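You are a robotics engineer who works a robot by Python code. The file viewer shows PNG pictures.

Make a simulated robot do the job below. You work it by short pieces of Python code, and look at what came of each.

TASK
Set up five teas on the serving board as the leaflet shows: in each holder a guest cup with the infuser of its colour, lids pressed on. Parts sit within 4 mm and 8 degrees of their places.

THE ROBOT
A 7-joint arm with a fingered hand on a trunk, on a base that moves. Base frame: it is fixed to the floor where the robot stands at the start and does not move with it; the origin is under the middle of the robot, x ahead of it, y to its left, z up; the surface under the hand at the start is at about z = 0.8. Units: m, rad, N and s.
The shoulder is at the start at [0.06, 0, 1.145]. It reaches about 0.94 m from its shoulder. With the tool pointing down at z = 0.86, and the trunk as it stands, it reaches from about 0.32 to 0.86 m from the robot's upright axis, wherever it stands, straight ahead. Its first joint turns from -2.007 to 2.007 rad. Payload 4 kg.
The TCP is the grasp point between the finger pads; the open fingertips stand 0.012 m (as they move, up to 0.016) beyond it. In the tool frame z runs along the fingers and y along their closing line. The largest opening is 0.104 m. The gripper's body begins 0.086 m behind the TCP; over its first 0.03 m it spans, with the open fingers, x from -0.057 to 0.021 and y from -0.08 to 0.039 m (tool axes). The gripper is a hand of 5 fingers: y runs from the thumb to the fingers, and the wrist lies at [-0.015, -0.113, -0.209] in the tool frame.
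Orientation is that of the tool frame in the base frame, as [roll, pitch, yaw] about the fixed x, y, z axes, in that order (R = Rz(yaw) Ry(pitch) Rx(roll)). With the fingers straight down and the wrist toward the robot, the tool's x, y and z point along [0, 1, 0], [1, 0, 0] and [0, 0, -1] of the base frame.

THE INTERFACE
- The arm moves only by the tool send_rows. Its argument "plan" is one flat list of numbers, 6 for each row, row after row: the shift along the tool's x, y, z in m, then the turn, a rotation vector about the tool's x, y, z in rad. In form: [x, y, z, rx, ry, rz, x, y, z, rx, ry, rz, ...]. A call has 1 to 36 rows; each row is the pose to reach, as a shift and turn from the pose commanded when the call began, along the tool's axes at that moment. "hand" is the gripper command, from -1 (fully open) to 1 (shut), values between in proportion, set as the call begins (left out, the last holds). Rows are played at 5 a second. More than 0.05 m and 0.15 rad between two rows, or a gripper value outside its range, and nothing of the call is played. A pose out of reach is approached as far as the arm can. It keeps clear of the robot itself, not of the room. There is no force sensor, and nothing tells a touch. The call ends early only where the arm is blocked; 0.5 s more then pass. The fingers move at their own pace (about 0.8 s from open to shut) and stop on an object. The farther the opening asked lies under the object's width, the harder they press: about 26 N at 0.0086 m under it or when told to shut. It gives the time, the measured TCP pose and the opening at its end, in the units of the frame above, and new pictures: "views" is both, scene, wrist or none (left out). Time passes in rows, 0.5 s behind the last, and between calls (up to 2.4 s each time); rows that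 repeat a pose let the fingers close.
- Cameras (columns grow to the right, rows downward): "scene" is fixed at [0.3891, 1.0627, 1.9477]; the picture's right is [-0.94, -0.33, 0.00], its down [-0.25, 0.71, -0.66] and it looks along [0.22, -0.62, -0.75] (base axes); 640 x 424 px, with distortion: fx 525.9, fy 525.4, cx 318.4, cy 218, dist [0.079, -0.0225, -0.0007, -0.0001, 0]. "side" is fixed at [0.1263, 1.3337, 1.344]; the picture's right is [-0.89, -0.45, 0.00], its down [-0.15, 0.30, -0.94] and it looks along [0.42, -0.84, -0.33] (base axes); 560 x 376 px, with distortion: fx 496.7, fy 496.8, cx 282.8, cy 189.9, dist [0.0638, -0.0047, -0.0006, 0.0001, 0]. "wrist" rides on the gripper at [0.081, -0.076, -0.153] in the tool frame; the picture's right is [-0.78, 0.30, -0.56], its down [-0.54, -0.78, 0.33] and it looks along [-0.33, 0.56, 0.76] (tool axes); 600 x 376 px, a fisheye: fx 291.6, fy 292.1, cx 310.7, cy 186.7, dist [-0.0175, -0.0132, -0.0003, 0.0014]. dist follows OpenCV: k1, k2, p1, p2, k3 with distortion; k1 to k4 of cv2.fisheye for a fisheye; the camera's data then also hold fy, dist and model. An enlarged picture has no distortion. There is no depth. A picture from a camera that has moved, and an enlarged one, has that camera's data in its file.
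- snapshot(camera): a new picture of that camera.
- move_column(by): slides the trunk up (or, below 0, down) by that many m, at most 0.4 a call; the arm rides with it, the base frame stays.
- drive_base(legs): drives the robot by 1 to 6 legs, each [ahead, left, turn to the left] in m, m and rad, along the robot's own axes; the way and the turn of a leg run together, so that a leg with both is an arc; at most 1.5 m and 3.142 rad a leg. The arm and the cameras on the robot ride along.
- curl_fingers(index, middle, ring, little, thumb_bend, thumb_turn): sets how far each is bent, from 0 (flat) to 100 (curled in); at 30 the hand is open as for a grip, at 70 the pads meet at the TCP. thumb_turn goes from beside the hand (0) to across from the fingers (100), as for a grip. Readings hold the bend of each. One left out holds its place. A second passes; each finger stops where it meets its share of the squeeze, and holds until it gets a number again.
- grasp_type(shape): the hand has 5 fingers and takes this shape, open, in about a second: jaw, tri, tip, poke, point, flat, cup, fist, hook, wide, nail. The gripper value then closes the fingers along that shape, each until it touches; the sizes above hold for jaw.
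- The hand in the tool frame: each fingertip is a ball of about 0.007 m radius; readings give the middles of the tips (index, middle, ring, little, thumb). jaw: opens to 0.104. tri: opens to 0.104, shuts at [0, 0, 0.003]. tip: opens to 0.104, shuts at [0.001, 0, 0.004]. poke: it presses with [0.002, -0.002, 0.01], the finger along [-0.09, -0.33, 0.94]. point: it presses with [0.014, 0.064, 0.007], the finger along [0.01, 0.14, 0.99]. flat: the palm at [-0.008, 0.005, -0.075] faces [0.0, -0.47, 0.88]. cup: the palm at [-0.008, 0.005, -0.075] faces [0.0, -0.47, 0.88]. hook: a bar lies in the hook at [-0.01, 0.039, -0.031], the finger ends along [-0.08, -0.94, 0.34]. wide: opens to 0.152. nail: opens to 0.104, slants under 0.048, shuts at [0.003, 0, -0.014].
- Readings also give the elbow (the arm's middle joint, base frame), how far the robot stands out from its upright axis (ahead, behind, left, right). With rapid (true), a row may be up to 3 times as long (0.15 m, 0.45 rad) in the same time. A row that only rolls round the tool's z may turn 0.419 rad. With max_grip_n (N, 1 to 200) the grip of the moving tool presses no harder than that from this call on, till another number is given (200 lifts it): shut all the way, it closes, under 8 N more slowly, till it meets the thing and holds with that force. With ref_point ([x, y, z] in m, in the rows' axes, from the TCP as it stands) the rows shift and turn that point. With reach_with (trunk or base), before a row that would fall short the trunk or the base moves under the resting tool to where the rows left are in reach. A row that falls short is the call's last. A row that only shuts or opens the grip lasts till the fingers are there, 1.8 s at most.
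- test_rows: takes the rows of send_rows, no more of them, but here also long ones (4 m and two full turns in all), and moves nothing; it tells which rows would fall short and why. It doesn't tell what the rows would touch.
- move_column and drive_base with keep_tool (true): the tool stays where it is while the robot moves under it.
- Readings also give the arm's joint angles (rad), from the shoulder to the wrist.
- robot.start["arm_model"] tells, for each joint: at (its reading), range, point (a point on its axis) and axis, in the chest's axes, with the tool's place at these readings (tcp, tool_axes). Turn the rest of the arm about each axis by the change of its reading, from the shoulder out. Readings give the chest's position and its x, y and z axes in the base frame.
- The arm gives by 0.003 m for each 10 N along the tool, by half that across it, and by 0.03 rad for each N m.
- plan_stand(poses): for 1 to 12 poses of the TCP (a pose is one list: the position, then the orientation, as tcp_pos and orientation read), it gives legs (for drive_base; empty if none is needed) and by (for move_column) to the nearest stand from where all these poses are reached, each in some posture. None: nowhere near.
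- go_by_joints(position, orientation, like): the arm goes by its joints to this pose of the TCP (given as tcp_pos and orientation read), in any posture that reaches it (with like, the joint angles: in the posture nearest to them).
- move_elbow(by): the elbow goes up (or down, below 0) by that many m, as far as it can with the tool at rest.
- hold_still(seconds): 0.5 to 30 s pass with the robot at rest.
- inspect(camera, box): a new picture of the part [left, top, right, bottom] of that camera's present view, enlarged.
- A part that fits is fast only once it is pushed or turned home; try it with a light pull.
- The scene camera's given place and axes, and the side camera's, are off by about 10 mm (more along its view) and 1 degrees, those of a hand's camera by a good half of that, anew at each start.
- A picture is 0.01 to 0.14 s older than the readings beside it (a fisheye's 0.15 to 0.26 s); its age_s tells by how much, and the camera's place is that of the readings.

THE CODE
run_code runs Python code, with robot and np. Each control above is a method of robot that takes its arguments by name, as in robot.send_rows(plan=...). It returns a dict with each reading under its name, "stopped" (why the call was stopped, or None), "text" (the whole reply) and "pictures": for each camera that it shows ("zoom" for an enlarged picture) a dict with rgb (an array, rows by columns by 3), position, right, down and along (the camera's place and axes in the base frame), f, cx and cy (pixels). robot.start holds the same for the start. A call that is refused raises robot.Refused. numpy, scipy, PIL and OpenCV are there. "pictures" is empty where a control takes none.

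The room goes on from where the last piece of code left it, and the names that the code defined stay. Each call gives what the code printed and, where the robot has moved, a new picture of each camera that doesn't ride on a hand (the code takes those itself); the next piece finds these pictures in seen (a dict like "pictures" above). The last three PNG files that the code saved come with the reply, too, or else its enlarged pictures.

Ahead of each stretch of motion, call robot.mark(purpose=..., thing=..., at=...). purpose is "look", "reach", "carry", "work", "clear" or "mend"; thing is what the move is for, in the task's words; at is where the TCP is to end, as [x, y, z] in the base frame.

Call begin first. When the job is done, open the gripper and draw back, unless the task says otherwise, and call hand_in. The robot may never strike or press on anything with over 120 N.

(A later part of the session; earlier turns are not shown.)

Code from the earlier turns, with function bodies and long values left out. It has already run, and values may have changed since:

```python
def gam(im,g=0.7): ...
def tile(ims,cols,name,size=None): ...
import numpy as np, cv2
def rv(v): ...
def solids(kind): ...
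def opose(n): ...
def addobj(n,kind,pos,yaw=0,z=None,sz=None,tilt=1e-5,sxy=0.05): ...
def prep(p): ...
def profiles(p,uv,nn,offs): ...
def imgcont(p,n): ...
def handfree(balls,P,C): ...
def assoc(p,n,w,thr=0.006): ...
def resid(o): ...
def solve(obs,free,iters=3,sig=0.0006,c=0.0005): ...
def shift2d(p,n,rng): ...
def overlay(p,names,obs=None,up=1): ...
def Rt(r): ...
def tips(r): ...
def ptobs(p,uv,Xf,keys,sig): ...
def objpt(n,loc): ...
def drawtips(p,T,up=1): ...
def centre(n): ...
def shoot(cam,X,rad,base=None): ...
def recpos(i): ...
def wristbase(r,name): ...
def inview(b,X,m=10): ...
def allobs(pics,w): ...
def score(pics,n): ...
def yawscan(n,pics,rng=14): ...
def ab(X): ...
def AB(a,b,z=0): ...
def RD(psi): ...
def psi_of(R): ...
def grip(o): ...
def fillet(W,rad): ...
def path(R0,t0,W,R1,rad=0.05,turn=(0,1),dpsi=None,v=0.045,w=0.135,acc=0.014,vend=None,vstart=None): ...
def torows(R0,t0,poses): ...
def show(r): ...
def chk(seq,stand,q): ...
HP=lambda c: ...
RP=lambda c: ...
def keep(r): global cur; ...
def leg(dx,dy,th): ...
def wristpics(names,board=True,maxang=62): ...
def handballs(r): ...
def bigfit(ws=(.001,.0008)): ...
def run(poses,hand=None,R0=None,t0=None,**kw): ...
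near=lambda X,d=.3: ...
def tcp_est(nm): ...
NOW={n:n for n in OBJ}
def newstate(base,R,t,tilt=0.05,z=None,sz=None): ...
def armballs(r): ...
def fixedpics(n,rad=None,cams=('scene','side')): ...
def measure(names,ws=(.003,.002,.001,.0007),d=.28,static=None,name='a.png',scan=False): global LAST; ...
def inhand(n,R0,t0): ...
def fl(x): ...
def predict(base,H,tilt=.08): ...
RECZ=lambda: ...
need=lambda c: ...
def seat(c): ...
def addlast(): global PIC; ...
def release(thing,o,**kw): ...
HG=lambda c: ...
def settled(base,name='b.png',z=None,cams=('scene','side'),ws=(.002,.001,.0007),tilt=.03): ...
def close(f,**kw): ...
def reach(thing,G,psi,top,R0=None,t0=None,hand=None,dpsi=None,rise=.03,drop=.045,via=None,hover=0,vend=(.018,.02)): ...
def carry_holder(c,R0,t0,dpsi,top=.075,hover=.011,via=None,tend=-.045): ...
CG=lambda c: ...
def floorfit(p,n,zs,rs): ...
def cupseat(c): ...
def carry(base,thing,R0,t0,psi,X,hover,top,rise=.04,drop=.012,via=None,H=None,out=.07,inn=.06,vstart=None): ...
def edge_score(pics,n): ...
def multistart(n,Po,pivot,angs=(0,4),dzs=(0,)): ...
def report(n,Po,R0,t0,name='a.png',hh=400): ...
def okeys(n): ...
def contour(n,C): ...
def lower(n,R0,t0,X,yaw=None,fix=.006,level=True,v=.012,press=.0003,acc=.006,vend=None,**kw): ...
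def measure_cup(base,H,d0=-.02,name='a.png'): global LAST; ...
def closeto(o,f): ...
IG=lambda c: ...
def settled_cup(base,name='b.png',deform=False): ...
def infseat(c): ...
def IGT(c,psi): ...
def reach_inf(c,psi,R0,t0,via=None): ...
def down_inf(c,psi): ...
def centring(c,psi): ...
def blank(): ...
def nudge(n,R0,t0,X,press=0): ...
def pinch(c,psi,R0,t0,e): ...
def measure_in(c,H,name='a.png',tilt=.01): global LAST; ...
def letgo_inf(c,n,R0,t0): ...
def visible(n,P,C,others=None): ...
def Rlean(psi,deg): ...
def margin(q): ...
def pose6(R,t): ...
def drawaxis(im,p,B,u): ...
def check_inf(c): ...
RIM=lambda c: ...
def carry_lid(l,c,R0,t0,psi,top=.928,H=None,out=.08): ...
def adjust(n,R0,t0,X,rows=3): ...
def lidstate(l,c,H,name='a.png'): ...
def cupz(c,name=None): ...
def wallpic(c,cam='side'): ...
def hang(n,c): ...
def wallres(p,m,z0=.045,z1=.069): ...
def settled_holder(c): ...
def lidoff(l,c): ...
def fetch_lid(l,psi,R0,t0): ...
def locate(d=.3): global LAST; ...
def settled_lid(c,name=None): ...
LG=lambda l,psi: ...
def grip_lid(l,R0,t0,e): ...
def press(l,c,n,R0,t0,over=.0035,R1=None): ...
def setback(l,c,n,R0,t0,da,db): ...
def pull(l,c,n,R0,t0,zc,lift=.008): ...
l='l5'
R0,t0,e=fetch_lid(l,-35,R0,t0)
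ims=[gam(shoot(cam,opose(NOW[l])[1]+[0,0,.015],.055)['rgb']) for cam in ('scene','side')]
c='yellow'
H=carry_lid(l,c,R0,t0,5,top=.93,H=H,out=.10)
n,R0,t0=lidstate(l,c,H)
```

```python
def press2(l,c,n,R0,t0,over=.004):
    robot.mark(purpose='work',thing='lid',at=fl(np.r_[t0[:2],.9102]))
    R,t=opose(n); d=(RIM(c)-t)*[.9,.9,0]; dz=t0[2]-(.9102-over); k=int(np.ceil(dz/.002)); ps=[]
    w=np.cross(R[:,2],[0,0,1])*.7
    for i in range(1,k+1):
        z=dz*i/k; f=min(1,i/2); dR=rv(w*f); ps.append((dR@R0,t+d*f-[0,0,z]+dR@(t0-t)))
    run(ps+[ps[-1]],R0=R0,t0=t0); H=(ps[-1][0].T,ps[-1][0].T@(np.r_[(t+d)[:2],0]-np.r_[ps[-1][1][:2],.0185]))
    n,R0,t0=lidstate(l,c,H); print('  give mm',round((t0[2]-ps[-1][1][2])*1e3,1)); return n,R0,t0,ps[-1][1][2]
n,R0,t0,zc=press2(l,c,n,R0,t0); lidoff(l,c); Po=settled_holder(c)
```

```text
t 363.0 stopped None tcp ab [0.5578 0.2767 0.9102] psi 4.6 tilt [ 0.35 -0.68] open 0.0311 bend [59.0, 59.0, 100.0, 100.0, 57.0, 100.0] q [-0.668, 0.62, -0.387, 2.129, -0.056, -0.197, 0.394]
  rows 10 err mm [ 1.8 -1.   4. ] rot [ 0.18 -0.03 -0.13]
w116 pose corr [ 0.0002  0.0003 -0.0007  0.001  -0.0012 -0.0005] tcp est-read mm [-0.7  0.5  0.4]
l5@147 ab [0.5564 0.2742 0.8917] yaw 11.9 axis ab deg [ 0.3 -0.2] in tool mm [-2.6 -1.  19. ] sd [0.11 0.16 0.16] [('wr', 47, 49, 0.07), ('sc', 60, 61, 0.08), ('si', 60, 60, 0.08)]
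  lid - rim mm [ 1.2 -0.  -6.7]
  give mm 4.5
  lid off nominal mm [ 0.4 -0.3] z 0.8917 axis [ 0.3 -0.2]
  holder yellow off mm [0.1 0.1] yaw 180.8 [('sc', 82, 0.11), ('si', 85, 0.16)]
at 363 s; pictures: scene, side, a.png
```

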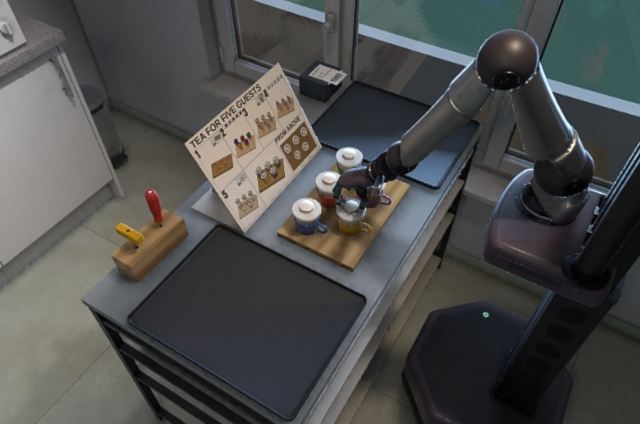

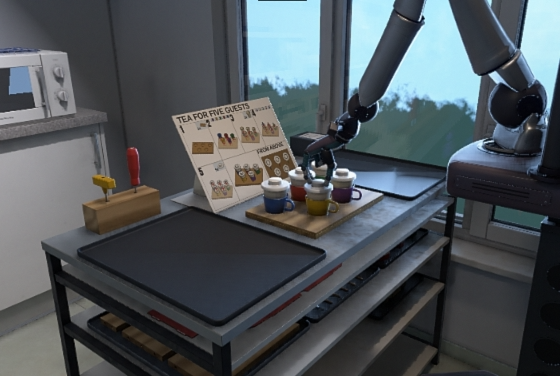

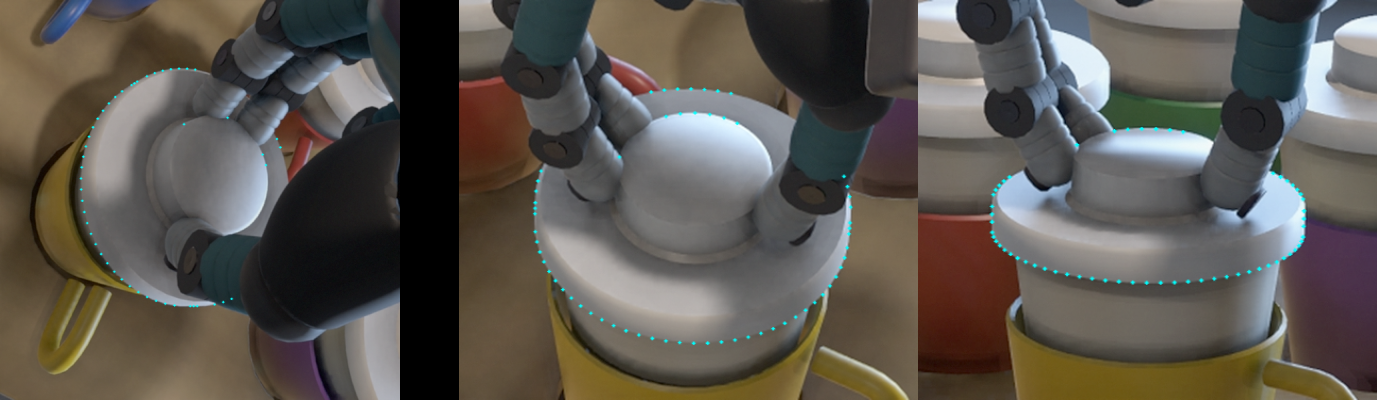

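```python
n,R0,t0=pull(l,c,n,R0,t0,zc,lift=.0075)
```

```text
t 364.4 stopped None tcp ab [0.5558 0.2747 0.9186] psi 4.6 tilt [ 0.11 -0.77] open 0.0308 bend [59.0, 58.0, 100.0, 100.0, 57.0, 100.0] q [-0.675, 0.592, -0.394, 2.135, -0.059, -0.171, 0.387]
  rows 4 err mm [-1.7 -2.1 -4. ] rot [-0.09  0.22 -0.11]
w117 pose corr [-0.0001 -0.0006 -0.0007 -0.0003 -0.0021 -0.0018] tcp est-read mm [ 0.2  1.5 -0.3]
l5@149 ab [0.5552 0.2736 0.8981] yaw 11.8 axis ab deg [ 0.5 -0.6] in tool mm [-2.3 -0.8 20.3] sd [0.1  0.16 0.16] [('wr', 47, 49, 0.08), ('sc', 62, 62, 0.07), ('si', 58, 59, 0.08)]
  lid - rim mm [-0.  -0.7 -0.3]
  lid off nominal mm [-0.8 -1. ] z 0.8981 axis [ 0.5 -0.6]
  cup wall [('scene', array([-0.38, -1.48]), 'rise mm', np.float64(6.8)), ('side', array([-0.26, -1.5 ]), 'rise mm', np.float64(6.4))]
at 364 s; pictures: scene, side, a.png, b.png
```

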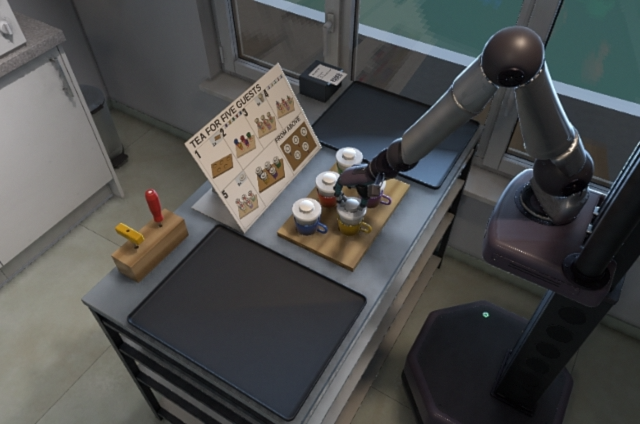

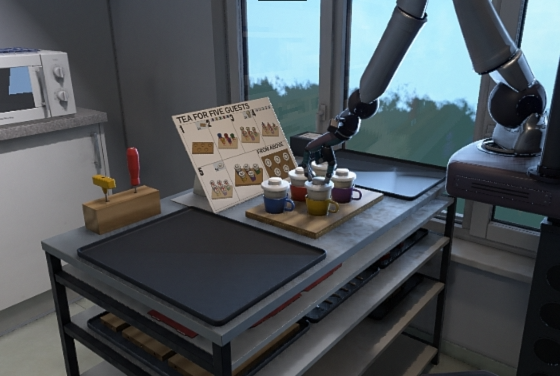

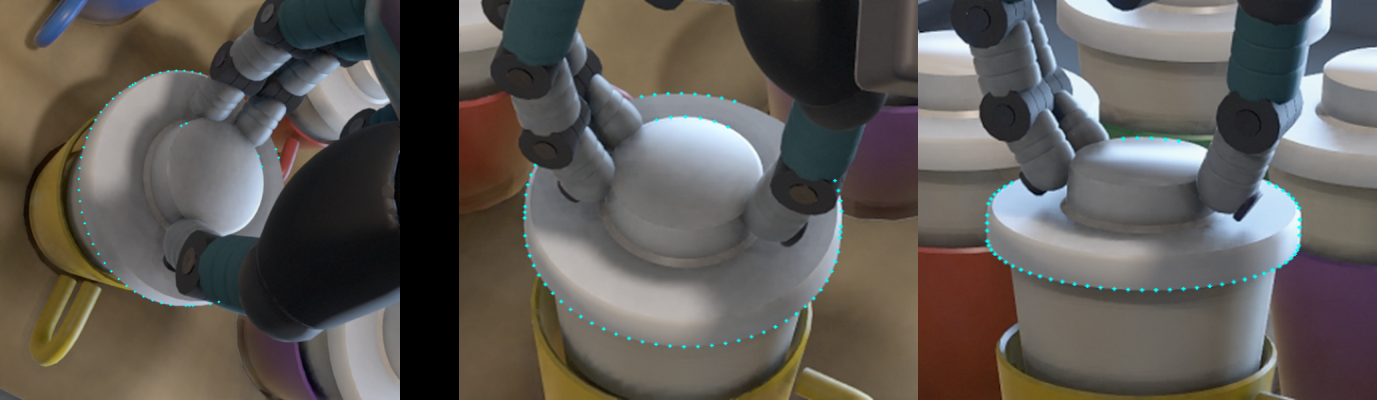

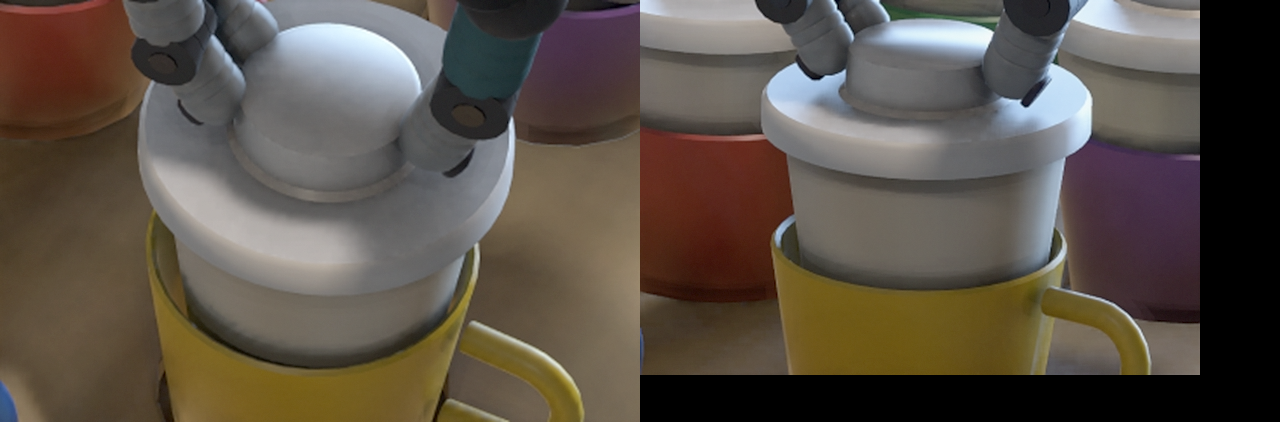

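```python
n,R0,t0=setback(l,c,n,R0,t0,-.0005,-.0002)
```

```text
t 365.7 stopped None tcp ab [0.5578 0.2762 0.9122] psi 4.6 tilt [ 0.28 -1.19] open 0.0308 bend [59.0, 59.0, 100.0, 100.0, 57.0, 100.0] q [-0.693, 0.618, -0.407, 2.128, -0.044, -0.185, 0.387]
  rows 4 err mm [ 1.6 -1.3  0.6] rot [ 0.12  0.13 -0.04]
w118 pose corr [-0.002   0.0001 -0.0006  0.0006  0.0009 -0.0014] tcp est-read mm [-0.4  2.1  0.1]
l5@151 ab [0.5563 0.2754 0.8924] yaw 11.8 axis ab deg [ 0.3 -0.2] in tool mm [-2.3 -0.9 20. ] sd [0.11 0.17 0.16] [('wr', 48, 50, 0.08), ('sc', 60, 61, 0.14), ('si', 61, 61, 0.06)]
  lid - rim mm [ 1.1  1.1 -5.9]
  lid off nominal mm [0.3 0.8] z 0.8924 axis [ 0.3 -0.2]
  holder yellow off mm [0.2 0. ] yaw 180.8 [('sc', 81, 0.11), ('si', 85, 0.18)]
at 366 s; pictures: scene, side, a.png
```

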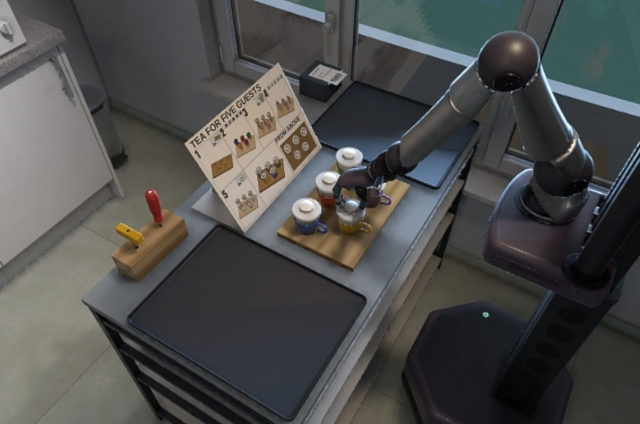

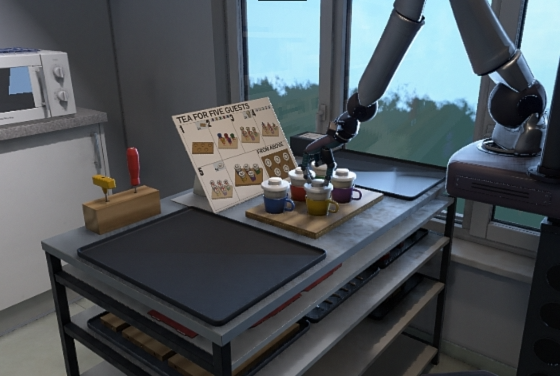

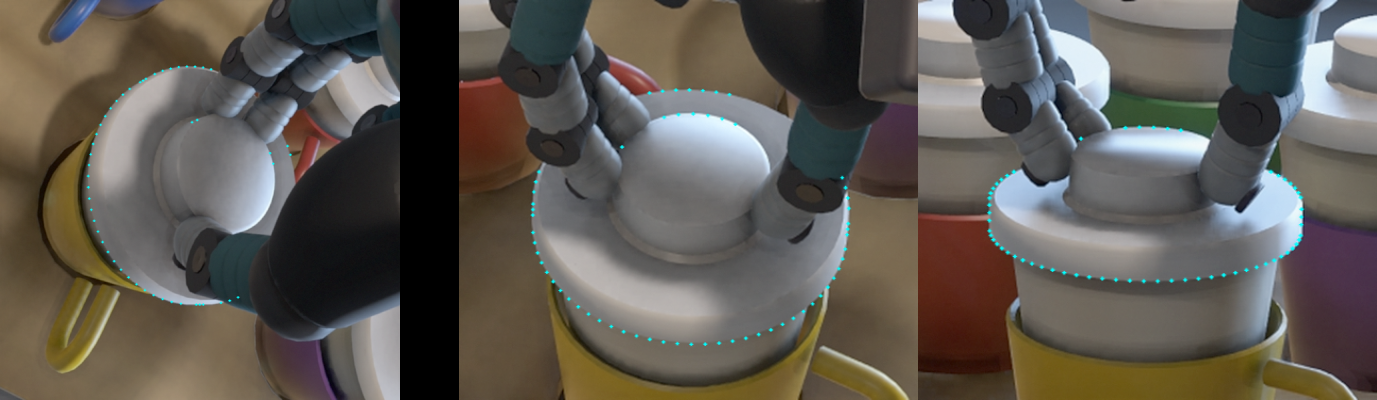

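```python
T1=AB(.47,.27,1.07)
ps=path(R0,t0,[[t0[0],t0[1],.99],T1],RD(5),rad=[(.04,.05)],turn=(.03,-.002))
tx=robot.test_rows(plan=torows(R0,t0,ps))['text']; print(tx.split('\n')[0]); assert tx.startswith('every row')
release('lid',.062)
robot.mark(purpose='clear',thing='lid',at=fl(T1))
run(ps,hand=-1,R0=R0,t0=t0)
for cc in ['blue','red','green','yellow','purple']:
    print(cc); settled_lid(cc); settled_holder(cc)
X=AB(.61,.215,.86)
tile([gam(shoot(cam,X,.17)['rgb']) for cam in ('scene','side')],2,'a.png')
```

```text
every row is in reach
t 367.3 stopped None tcp ab [0.5563 0.2771 0.9115] psi 4.6 tilt [ 0.27 -1.31] open 0.0646 bend [46.0, 46.0, 95.0, 97.0, 44.0, 100.0] q [-0.693, 0.62, -0.407, 2.128, -0.044, -0.187, 0.387]
t 369.4 stopped None tcp ab [0.4689 0.2688 1.0709] psi 5.1 tilt [ 0.39 -0.39] open 0.0969 bend [32.0, 30.0, 95.0, 96.0, 35.0, 97.0] q [-1.391, -0.117, -0.937, 2.3, -0.845, 0.405, 1.04]
  rows 8 err mm [-1.3 -1.   0.9] rot [-0.39 -0.39  0.1 ]
blue
  lid off nominal mm [-0.5  0.7] z 0.8922 axis [ 0.1 -0.1]
    [('sc', 97, 0.1), ('si', 88, 0.1)]
  holder blue off mm [-1.3  1.4] yaw 178.9 [('sc', 80, 0.21), ('si', 87, 0.22)]
red
  lid off nominal mm [-0.3 -0.9] z 0.8924 axis [ 0.  -0.1]
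    [('sc', 97, 0.08), ('si', 86, 0.12)]
  holder red off mm [-0.4  0.2] yaw 180.9 [('sc', 56, 0.09), ('si', 21, 0.2)]
green
  lid off nominal mm [1.9 0.8] z 0.8925 axis [ 0.  -0.1]
    [('sc', 92, 0.07), ('si', 88, 0.09)]
  holder green off mm [1.8 1.1] yaw 180.5 [('sc', 49, 0.1), ('si', 10, 0.04)]
yellow
  lid off nominal mm [0.2 0.5] z 0.8922 axis [ 0.  -0.1]
    [('sc', 98, 0.08), ('si', 87, 0.12)]
  holder yellow off mm [0.2 0.1] yaw 180.8 [('sc', 82, 0.12), ('si', 84, 0.16)]
purple
  lid off nominal mm [0.2 0. ] z 0.8922 axis [ 0.  -0.1]
    [('sc', 93, 0.07), ('si', 84, 0.09)]
  holder purple off mm [-0.3 -0.4] yaw 181.2 [('sc', 78, 0.17), ('si', 69, 0.18)]
at 374 s; pictures: scene, side, a.png
```

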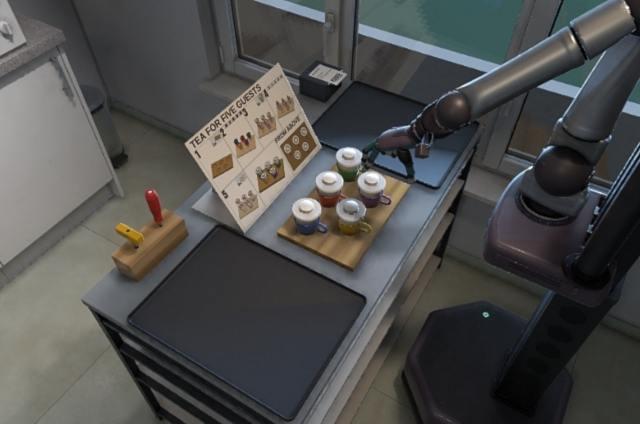

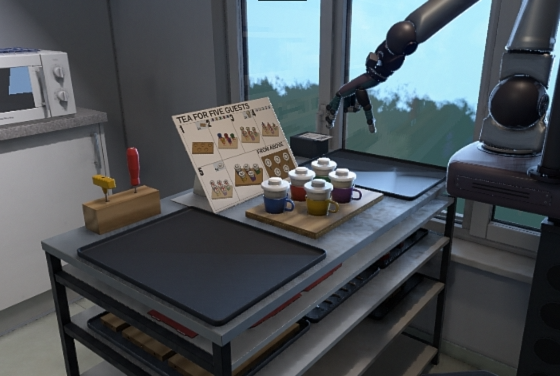

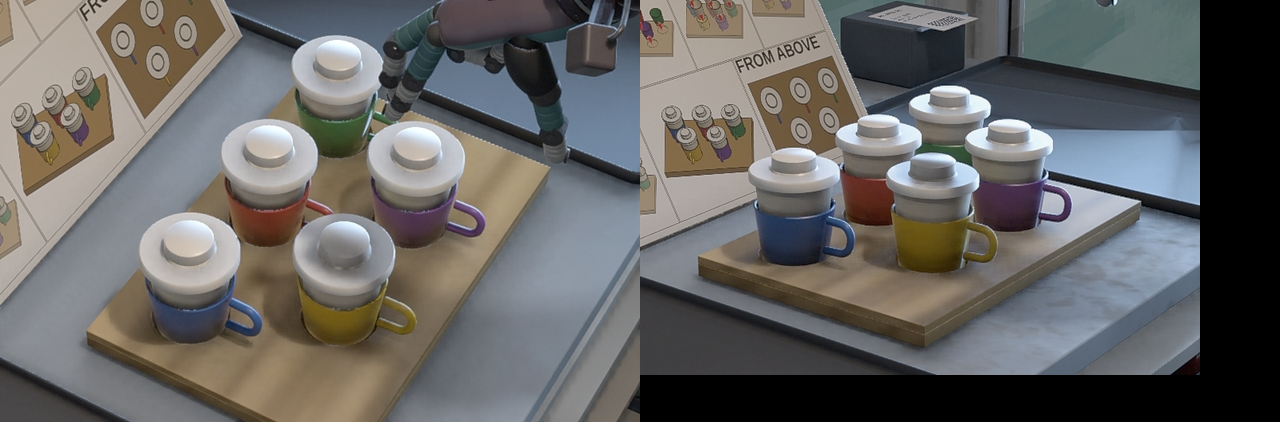

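```python
from PIL import Image
r=robot.snapshot(camera='wrist'); w=r['pictures']['wrist']['rgb']
Image.fromarray(cv2.resize(gam(w),None,fx=2,fy=2,interpolation=cv2.INTER_CUBIC)).save('a.png')
z=robot.inspect(camera='side',box=[165,90,315,220])['pictures']['zoom']['rgb']
Image.fromarray(cv2.resize(gam(z),None,fx=2,fy=2,interpolation=cv2.INTER_CUBIC)).save('b.png')
z=robot.inspect(camera='scene',box=[240,110,330,200])['pictures']['zoom']['rgb']
Image.fromarray(cv2.resize(gam(z),None,fx=2,fy=2,interpolation=cv2.INTER_CUBIC)).save('c.png')
```

```text
at 378 s; pictures: a.png, b.png, c.png
```

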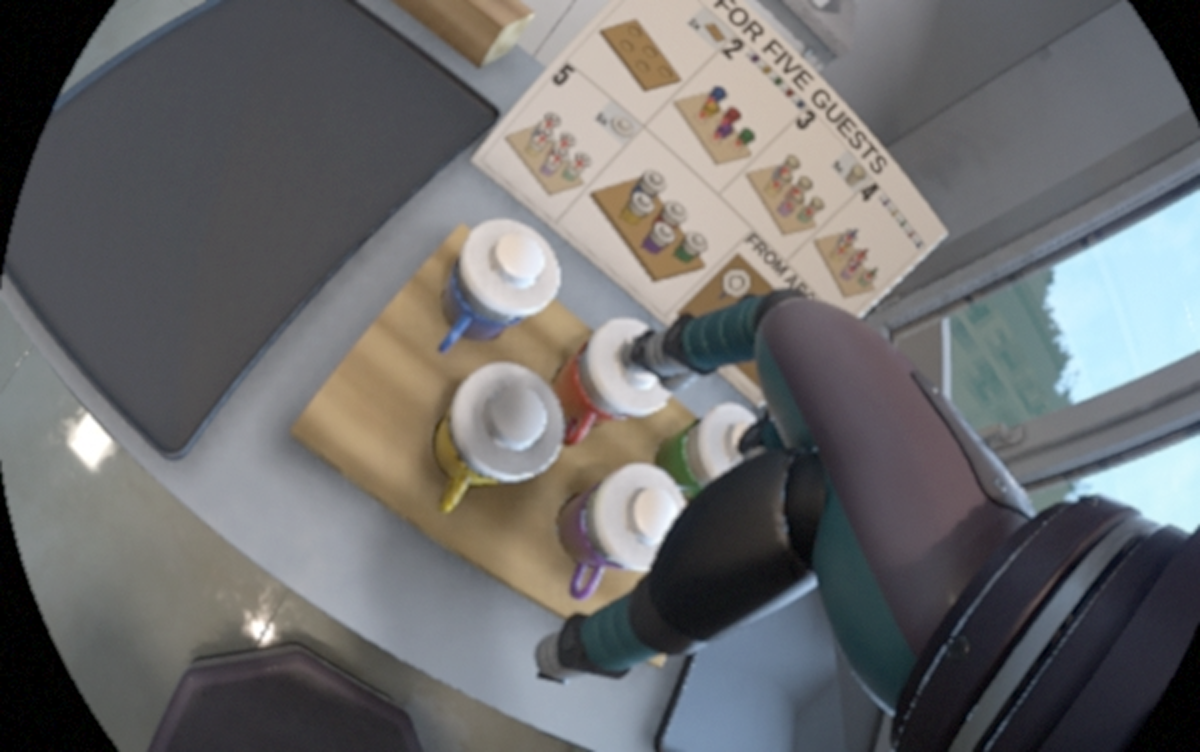

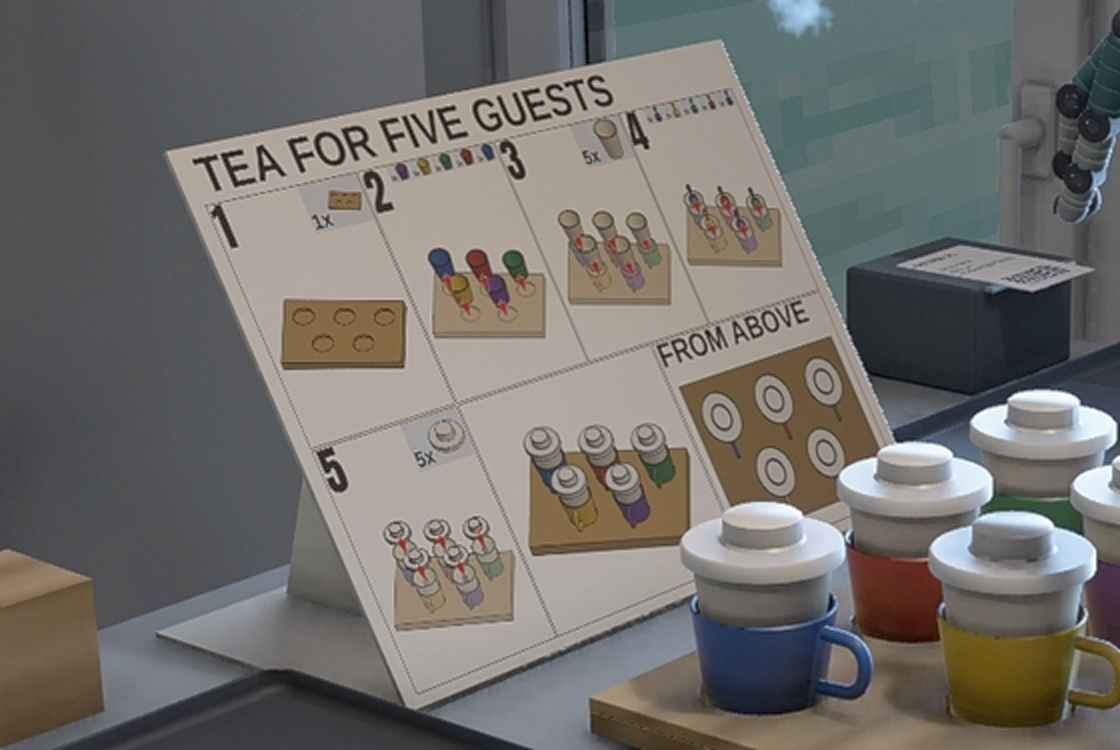

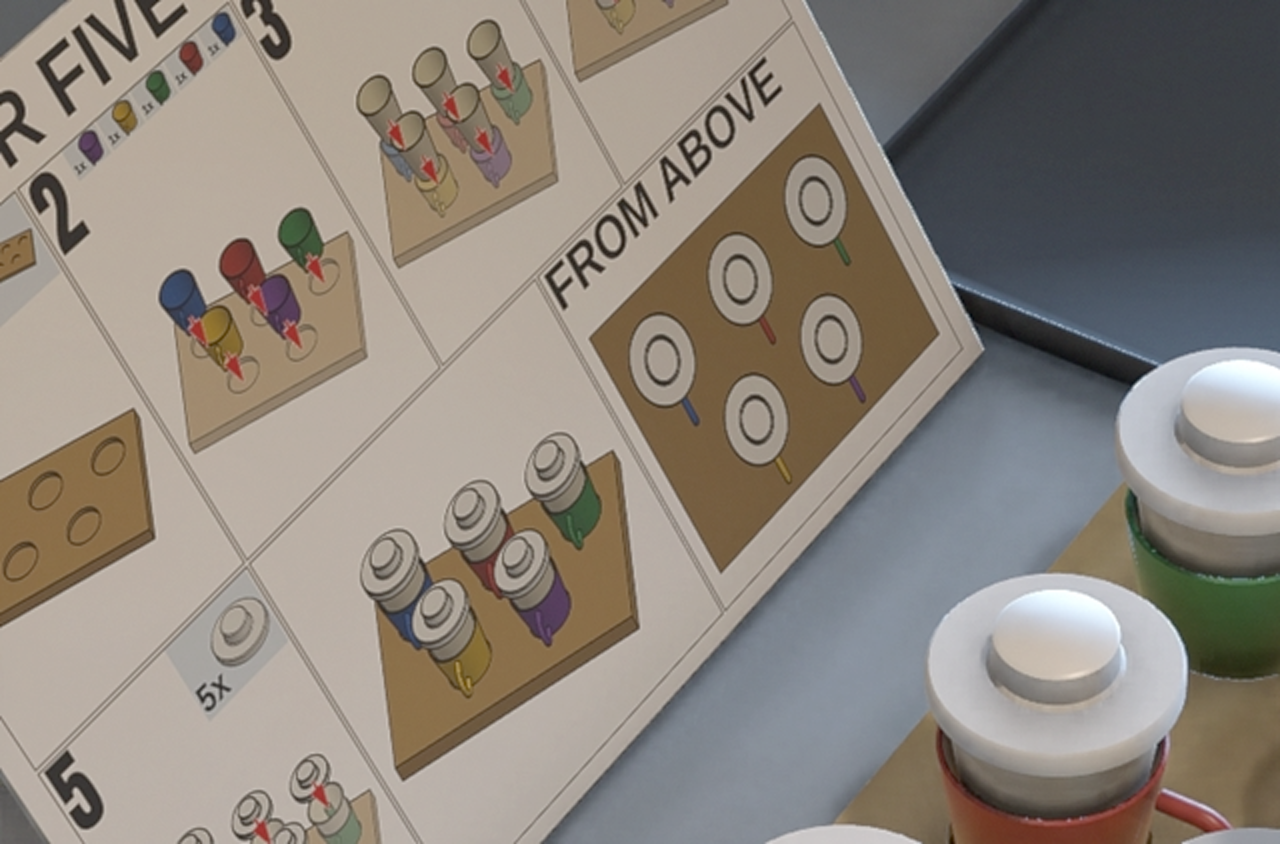

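Request:
hand_in()

```text
Handed in.
```

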